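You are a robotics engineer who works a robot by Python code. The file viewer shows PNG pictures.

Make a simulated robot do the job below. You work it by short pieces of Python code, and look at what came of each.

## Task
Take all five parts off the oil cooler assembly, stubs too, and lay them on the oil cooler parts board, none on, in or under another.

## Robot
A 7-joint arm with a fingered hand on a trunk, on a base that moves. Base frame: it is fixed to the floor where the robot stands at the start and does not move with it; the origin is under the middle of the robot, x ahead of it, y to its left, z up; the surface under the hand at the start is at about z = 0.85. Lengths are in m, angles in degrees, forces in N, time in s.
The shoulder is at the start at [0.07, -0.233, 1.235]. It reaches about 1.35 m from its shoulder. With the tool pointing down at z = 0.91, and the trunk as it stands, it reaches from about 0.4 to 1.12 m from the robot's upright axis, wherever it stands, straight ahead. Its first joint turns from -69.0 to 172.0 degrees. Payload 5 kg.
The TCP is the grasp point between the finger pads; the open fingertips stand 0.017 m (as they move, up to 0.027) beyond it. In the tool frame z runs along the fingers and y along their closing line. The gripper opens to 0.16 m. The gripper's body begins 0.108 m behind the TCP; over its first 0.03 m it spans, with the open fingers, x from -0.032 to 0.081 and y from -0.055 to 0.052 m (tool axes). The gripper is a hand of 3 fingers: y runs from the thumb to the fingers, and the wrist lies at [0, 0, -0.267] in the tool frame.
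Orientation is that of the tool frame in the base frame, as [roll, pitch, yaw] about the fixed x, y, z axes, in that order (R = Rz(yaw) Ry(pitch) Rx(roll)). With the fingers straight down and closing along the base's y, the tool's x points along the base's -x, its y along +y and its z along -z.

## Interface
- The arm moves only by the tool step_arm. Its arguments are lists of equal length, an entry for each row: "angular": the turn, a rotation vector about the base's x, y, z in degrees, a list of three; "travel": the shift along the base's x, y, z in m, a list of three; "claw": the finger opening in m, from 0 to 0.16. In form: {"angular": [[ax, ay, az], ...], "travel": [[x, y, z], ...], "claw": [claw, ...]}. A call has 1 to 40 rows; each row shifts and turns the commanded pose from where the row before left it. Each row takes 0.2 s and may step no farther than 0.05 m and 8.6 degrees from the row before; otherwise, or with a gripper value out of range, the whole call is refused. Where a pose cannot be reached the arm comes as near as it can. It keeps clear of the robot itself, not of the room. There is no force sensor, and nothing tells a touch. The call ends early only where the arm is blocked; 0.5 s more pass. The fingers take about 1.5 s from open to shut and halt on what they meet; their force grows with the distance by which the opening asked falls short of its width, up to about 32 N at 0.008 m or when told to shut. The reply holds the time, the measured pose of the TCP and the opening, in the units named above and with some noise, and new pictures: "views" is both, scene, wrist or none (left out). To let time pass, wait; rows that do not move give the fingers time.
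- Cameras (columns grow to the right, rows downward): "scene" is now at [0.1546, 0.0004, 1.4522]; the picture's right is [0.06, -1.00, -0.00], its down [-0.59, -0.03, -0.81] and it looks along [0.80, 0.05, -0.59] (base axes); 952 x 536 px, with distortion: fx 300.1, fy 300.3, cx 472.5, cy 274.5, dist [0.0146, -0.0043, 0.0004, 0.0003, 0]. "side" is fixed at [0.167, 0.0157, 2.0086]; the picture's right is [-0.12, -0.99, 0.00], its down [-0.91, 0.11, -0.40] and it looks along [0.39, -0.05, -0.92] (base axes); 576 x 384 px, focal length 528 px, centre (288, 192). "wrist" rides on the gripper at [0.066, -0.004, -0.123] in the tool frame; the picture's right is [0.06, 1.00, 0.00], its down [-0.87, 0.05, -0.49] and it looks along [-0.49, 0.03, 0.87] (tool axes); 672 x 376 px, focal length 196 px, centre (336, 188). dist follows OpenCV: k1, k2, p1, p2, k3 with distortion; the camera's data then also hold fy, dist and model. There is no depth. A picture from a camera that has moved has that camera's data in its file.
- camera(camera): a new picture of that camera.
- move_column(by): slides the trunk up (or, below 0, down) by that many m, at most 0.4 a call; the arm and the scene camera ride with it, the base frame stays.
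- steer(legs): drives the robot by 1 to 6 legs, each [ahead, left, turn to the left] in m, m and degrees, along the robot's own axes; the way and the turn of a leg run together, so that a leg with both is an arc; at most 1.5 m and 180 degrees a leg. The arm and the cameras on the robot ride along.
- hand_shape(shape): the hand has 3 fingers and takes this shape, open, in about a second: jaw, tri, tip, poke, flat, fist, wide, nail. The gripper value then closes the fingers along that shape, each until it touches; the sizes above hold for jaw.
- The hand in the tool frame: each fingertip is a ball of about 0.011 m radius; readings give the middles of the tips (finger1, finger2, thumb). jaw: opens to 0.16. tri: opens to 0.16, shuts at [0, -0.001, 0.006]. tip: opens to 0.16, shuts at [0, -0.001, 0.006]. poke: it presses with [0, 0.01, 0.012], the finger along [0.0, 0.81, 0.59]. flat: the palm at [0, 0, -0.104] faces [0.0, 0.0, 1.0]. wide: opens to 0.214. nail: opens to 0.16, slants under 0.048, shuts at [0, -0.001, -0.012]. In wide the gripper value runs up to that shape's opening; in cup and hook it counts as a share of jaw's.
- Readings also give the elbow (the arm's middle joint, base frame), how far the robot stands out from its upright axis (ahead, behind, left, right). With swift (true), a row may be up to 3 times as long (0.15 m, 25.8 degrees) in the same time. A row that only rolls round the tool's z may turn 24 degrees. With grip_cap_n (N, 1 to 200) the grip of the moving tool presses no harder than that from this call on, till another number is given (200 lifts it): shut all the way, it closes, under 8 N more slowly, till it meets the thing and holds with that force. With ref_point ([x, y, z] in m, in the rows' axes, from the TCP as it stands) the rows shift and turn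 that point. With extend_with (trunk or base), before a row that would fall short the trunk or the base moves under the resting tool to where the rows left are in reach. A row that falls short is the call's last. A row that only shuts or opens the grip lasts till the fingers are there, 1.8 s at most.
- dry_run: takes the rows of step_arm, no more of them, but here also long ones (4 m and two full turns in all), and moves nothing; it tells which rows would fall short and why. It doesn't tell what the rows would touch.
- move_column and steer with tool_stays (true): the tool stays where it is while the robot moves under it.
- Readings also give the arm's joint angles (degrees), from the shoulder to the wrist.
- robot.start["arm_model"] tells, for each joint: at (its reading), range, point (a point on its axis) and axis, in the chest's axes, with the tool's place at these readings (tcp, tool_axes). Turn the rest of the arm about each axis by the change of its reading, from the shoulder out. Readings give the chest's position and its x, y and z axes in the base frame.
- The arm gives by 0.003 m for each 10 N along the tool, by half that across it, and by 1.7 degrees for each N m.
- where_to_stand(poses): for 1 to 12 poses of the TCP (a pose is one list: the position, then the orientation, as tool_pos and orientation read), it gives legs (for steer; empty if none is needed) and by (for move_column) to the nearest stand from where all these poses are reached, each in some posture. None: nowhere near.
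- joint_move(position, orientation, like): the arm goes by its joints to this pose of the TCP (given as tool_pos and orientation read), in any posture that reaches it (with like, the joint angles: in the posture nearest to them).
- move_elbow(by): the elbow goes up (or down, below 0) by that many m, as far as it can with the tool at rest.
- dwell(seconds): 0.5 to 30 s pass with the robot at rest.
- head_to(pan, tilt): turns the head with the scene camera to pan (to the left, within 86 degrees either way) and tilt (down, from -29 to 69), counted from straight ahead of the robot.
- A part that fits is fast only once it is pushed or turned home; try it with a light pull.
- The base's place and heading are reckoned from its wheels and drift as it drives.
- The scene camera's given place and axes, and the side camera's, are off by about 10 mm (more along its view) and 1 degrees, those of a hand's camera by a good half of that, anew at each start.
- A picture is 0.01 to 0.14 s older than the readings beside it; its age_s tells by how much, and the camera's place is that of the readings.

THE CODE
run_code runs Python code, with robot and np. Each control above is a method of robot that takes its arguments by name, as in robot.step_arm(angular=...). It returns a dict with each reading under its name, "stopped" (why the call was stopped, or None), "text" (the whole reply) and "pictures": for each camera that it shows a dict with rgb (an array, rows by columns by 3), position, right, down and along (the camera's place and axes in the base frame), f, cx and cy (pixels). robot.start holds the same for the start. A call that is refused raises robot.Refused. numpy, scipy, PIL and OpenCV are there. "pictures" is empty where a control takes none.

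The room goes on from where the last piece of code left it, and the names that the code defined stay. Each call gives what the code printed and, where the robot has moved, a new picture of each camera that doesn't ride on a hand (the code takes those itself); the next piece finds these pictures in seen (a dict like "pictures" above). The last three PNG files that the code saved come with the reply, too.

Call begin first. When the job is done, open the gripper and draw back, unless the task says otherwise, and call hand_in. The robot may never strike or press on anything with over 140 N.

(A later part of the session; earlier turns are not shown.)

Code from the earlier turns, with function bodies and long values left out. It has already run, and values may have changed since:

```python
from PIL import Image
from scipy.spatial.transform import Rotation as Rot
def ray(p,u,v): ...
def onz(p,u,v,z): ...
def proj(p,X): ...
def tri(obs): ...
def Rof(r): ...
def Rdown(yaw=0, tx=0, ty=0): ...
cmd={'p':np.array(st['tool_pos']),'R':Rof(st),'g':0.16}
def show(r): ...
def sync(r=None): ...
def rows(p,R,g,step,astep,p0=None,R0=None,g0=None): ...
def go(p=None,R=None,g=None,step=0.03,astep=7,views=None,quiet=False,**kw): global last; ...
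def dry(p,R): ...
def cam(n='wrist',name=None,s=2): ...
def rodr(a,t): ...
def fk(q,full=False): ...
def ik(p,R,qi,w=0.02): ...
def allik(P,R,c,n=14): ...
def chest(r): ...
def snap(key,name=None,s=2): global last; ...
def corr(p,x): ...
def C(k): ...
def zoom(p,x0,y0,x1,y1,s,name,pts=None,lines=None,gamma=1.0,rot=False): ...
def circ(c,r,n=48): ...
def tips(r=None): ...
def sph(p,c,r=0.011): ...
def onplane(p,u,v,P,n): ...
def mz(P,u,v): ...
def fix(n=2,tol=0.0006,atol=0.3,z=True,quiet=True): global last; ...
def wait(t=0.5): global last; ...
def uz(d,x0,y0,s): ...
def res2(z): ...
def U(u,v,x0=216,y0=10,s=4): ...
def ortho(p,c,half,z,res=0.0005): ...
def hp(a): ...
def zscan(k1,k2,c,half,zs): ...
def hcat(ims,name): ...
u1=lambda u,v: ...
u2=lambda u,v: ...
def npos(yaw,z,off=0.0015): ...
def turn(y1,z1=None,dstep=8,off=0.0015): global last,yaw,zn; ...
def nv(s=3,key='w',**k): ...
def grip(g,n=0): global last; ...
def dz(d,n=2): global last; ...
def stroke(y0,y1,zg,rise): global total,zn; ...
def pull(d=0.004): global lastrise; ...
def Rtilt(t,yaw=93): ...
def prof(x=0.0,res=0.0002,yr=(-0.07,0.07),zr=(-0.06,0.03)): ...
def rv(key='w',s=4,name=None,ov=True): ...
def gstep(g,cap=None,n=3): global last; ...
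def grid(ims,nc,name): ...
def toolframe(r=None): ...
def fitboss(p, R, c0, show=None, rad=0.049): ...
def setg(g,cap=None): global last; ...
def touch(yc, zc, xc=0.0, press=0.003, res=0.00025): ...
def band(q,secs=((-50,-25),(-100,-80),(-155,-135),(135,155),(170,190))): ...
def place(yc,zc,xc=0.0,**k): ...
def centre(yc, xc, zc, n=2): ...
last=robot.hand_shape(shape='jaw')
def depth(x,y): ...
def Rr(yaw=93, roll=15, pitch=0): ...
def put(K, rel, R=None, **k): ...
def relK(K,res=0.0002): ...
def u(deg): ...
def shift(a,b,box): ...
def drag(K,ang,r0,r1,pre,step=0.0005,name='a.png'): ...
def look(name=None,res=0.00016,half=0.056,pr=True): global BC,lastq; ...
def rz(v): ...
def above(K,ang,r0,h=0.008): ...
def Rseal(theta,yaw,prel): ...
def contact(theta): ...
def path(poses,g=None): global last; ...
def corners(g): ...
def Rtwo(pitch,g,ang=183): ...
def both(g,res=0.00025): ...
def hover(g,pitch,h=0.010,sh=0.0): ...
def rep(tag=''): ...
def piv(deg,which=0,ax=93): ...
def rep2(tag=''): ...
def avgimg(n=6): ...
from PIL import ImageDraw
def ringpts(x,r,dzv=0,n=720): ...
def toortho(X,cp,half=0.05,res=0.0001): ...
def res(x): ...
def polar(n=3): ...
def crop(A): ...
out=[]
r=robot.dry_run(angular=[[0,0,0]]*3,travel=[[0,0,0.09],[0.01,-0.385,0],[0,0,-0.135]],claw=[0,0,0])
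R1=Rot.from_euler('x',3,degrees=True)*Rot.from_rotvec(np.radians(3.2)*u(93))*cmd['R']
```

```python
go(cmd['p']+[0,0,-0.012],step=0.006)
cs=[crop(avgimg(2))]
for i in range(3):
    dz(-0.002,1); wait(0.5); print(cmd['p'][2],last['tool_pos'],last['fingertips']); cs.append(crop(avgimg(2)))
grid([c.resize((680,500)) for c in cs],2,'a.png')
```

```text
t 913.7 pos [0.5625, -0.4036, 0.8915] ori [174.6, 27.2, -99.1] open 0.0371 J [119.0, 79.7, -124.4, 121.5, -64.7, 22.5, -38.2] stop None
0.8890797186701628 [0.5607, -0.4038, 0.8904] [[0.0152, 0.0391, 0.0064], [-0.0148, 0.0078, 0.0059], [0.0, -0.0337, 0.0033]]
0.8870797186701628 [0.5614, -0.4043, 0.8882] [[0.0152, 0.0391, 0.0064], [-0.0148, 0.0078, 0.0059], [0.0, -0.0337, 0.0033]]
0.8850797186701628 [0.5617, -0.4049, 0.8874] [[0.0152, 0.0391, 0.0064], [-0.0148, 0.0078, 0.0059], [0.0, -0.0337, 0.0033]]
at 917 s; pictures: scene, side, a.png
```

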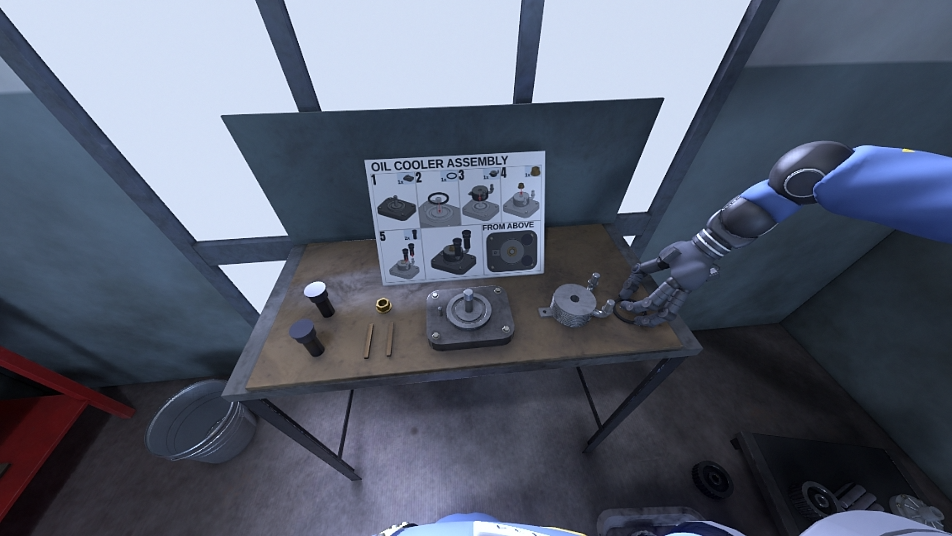

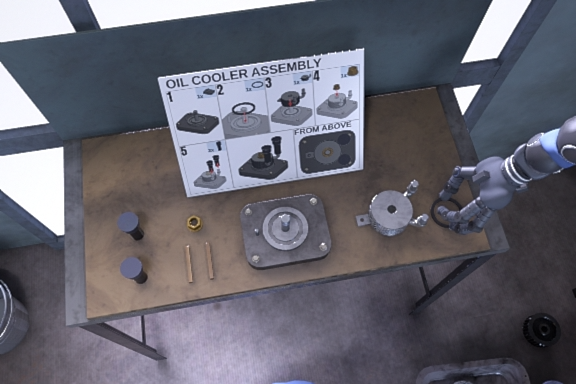

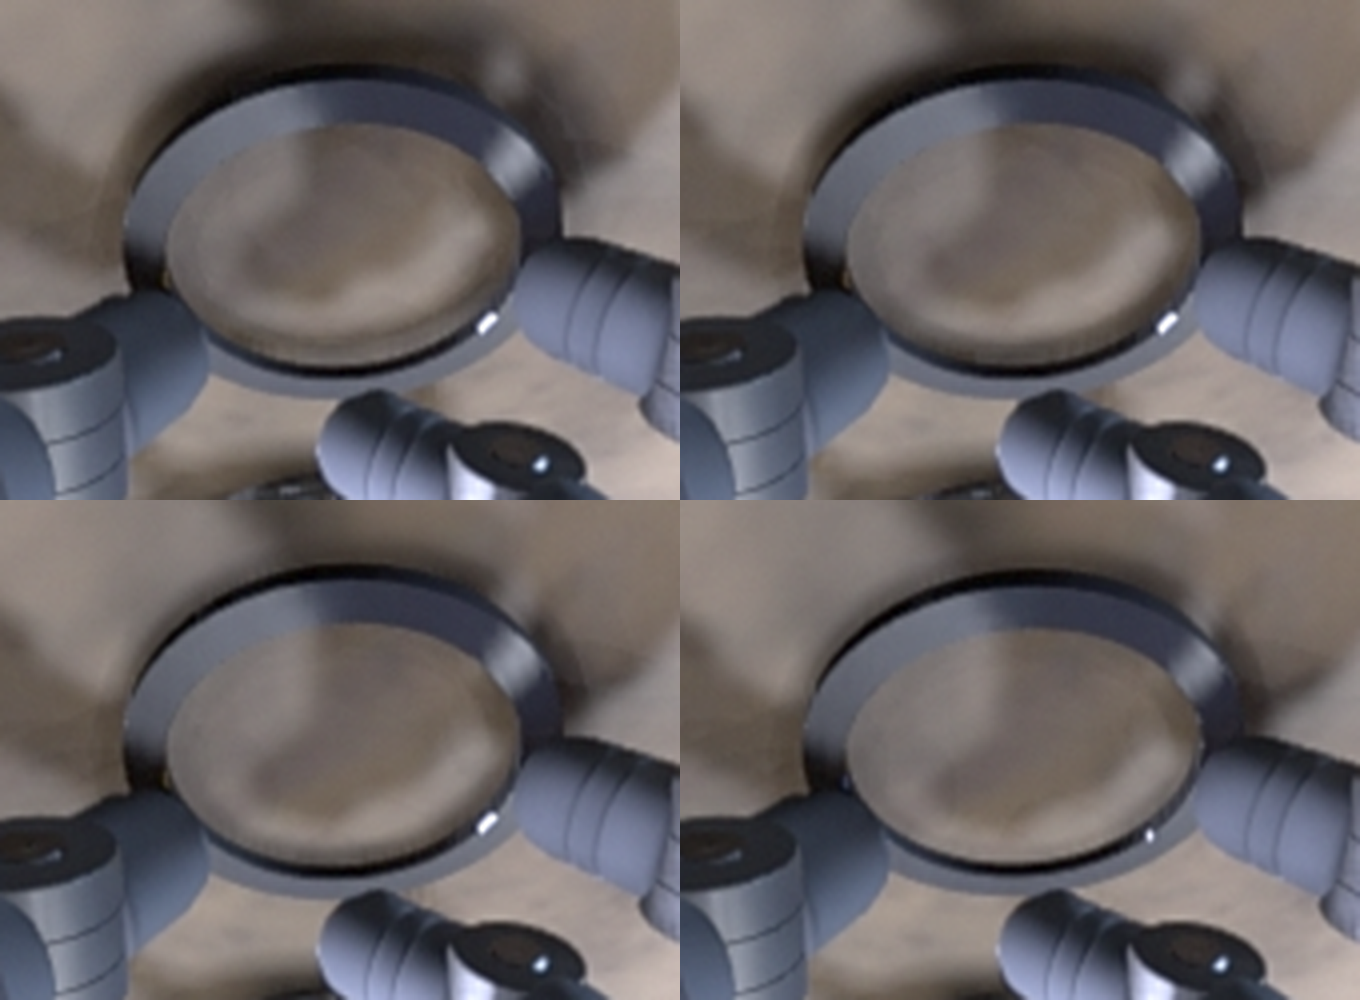

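```python
dz(-0.001,1); wait(0.5)
setg(0.0,3); wait(0.5)
setg(0.075); wait(0.8); print(last['fingertips'])
p=snap('w','a.png',2)
go(cmd['p']+[0,0,0.015],step=0.005,quiet=True); go(cmd['p']+[0,0,0.125],step=0.025)
p=snap('w','b.png',2)
```

```text
[[0.0149, 0.0475, 0.0057], [-0.0149, 0.0482, 0.007], [-0.0001, -0.0486, 0.005]]
t 922.8 pos [0.5606, -0.4046, 1.027] ori [174.8, 27.2, -99.0] open 0.0751 J [127.7, 79.5, -115.9, 121.9, -76.7, 31.9, -34.6] stop None
at 923 s; pictures: scene, side, a.png, b.png
```

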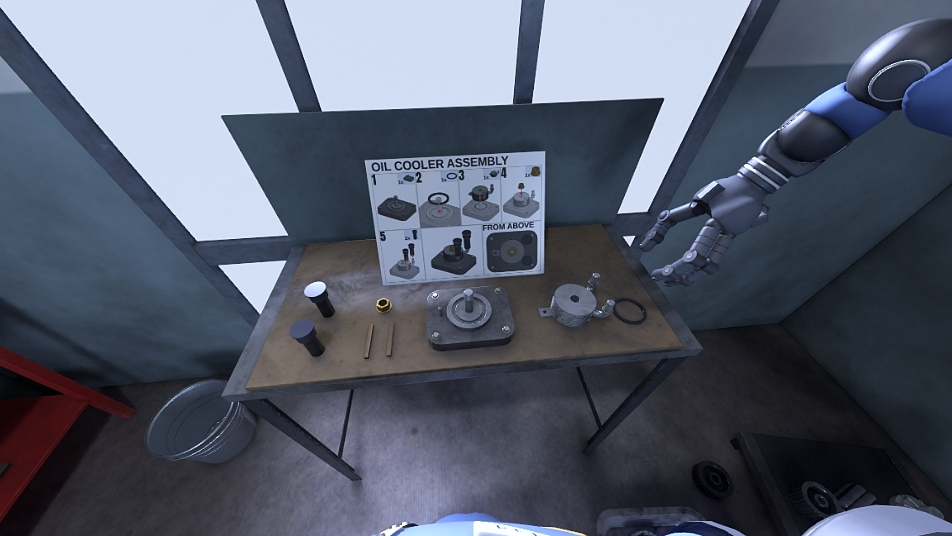

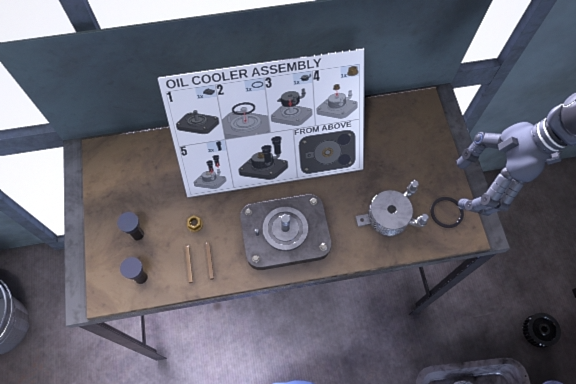

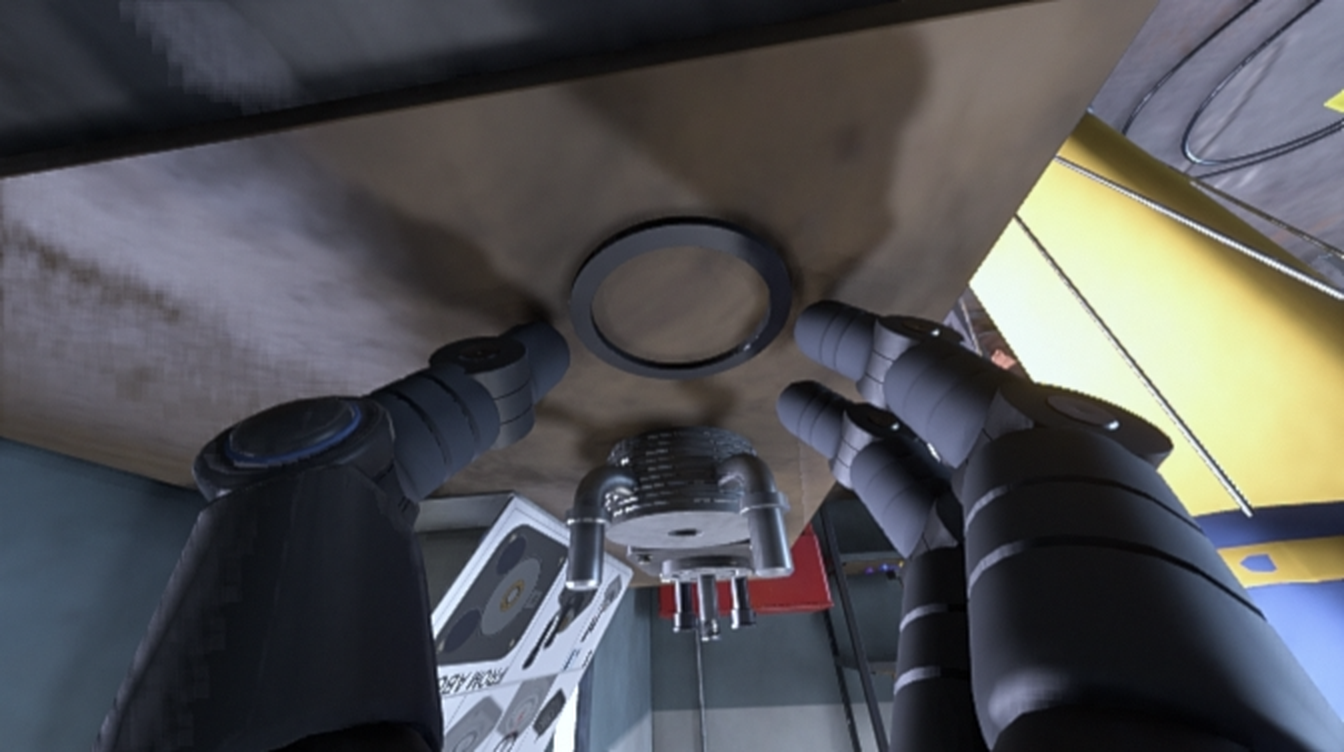

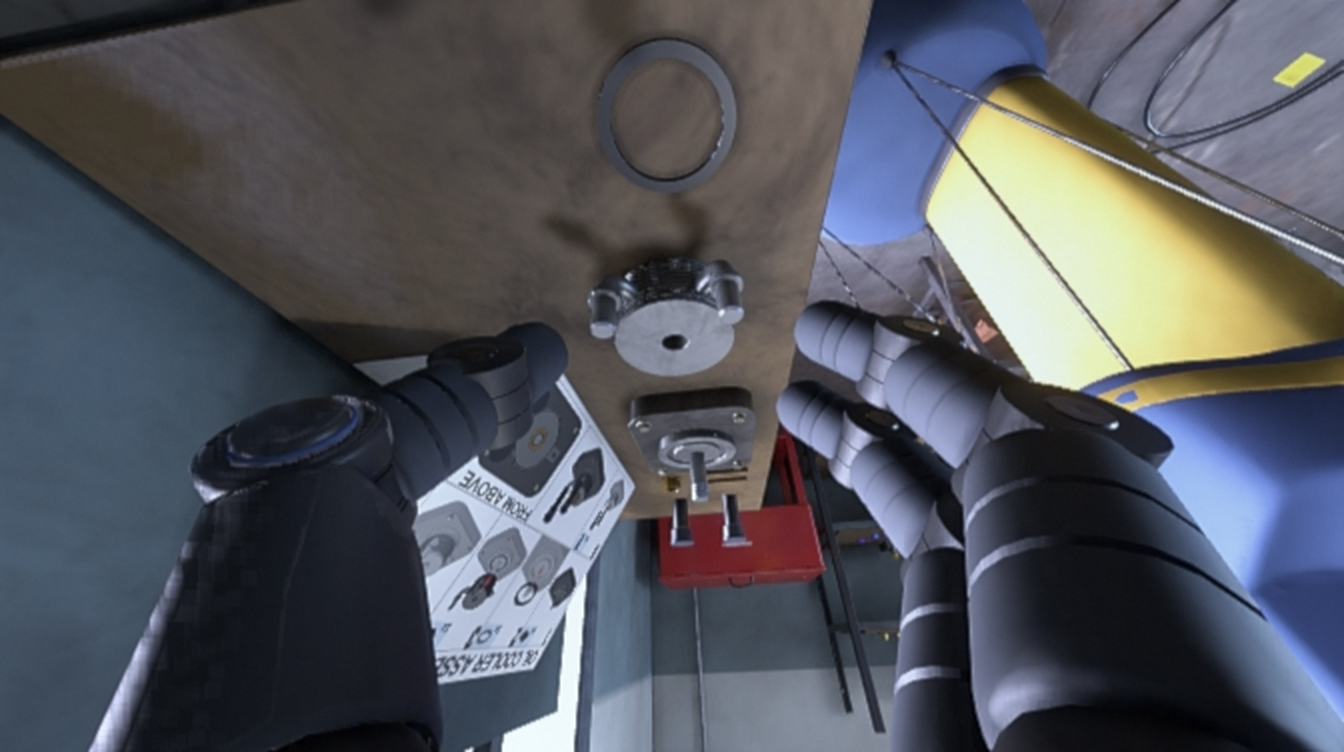

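```python
setg(0.16,200); wait(1.0)
go(cmd['p']+[-0.05,0,0.16],step=0.03); wait(2.0)
s0=robot.start['pictures']; print(s0.keys())
sd=cam('side'); sc=cam('scene')
def up(a,s): im=Image.fromarray(a); return im.resize((int(im.width*s),int(im.height*s)),Image.LANCZOS)
grid([up(s0['side']['rgb'][80:330,50:520],2.6),up(sd['rgb'][80:330,50:520],2.6)],1,'a.png')
up(sc['rgb'][215:405,215:710],3).save('b.png')
```

```text
t 926.9 pos [0.5126, -0.403, 1.186] ori [174.8, 27.2, -99.1] open 0.1595 J [161.3, 75.5, -133.3, 122.7, -83.4, 46.9, -31.4] stop None
dict_keys(['scene', 'wrist', 'side'])
at 929 s; pictures: scene, side, a.png, b.png
```

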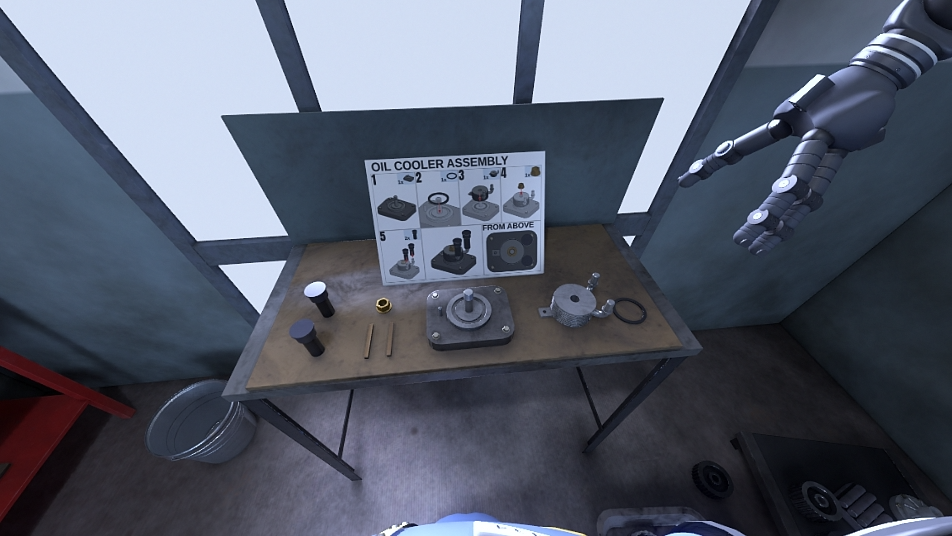

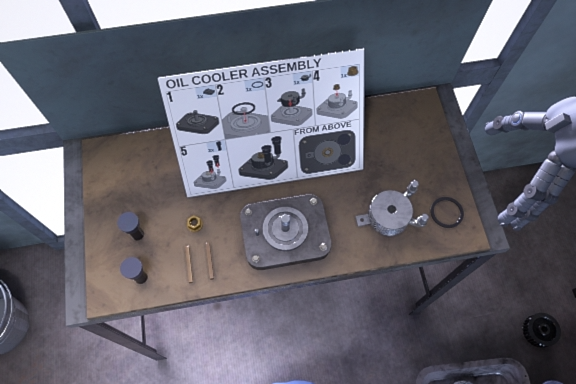

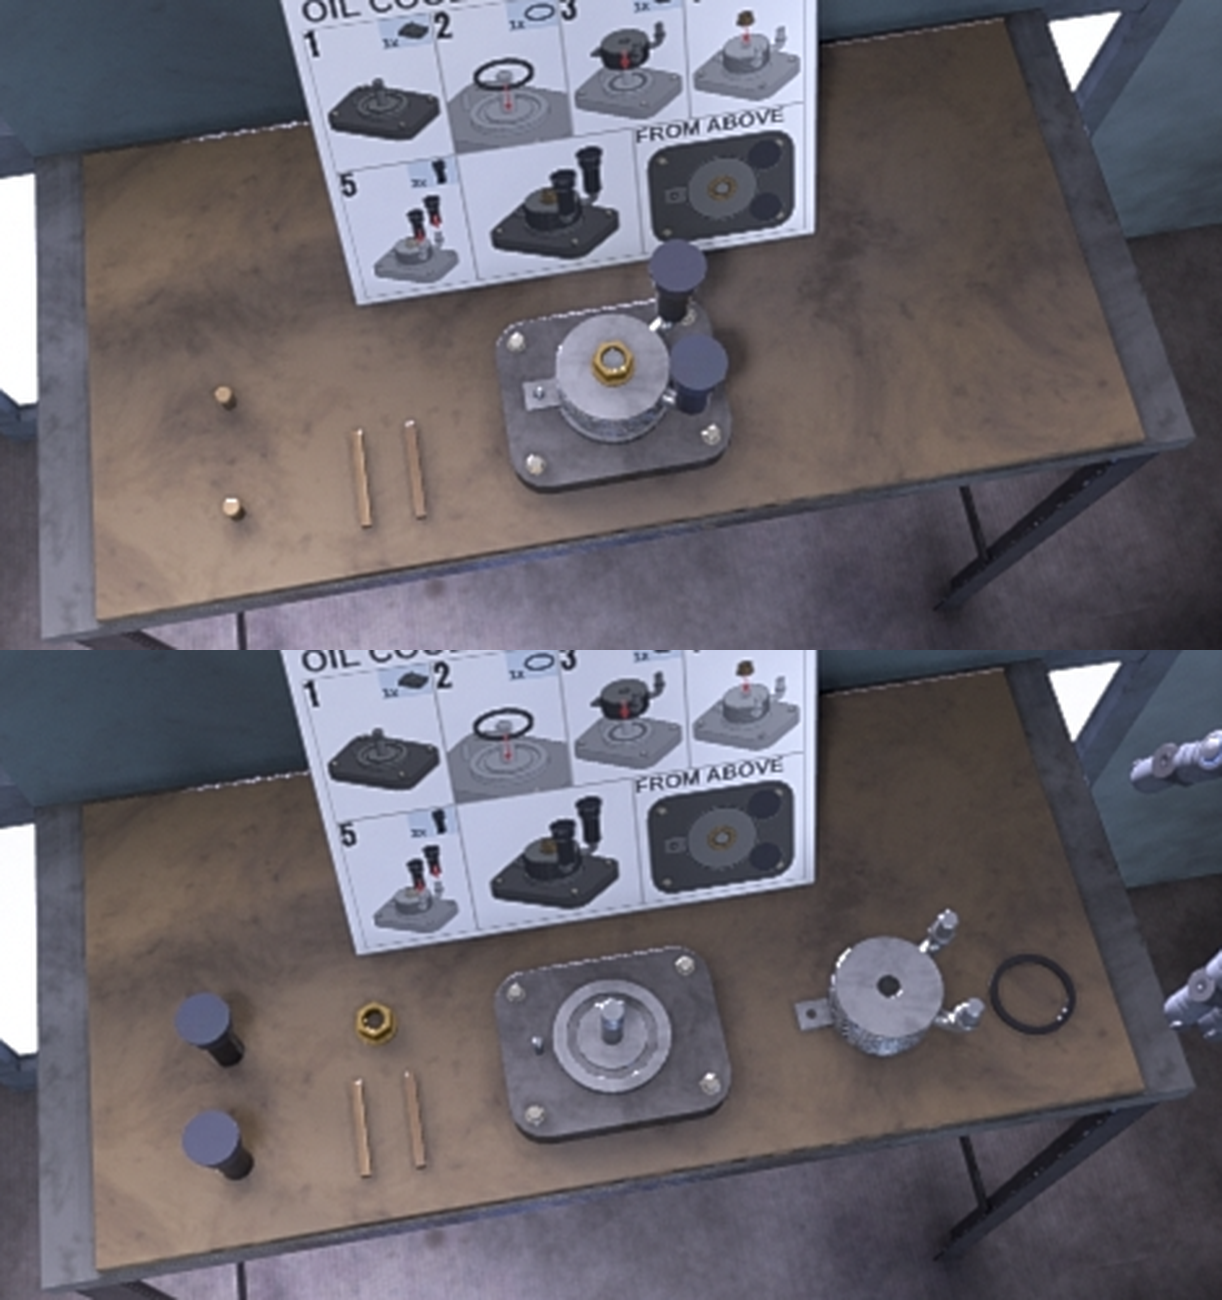

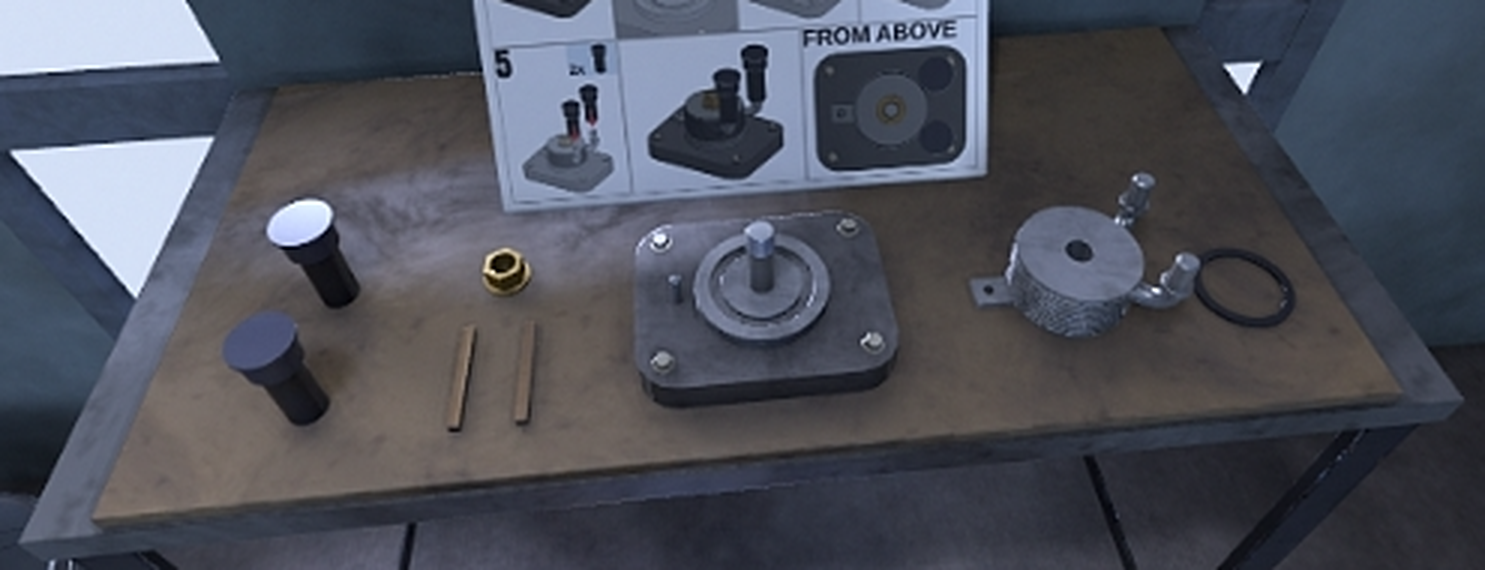

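Request:
hand_in()

```text
Handed in.
```

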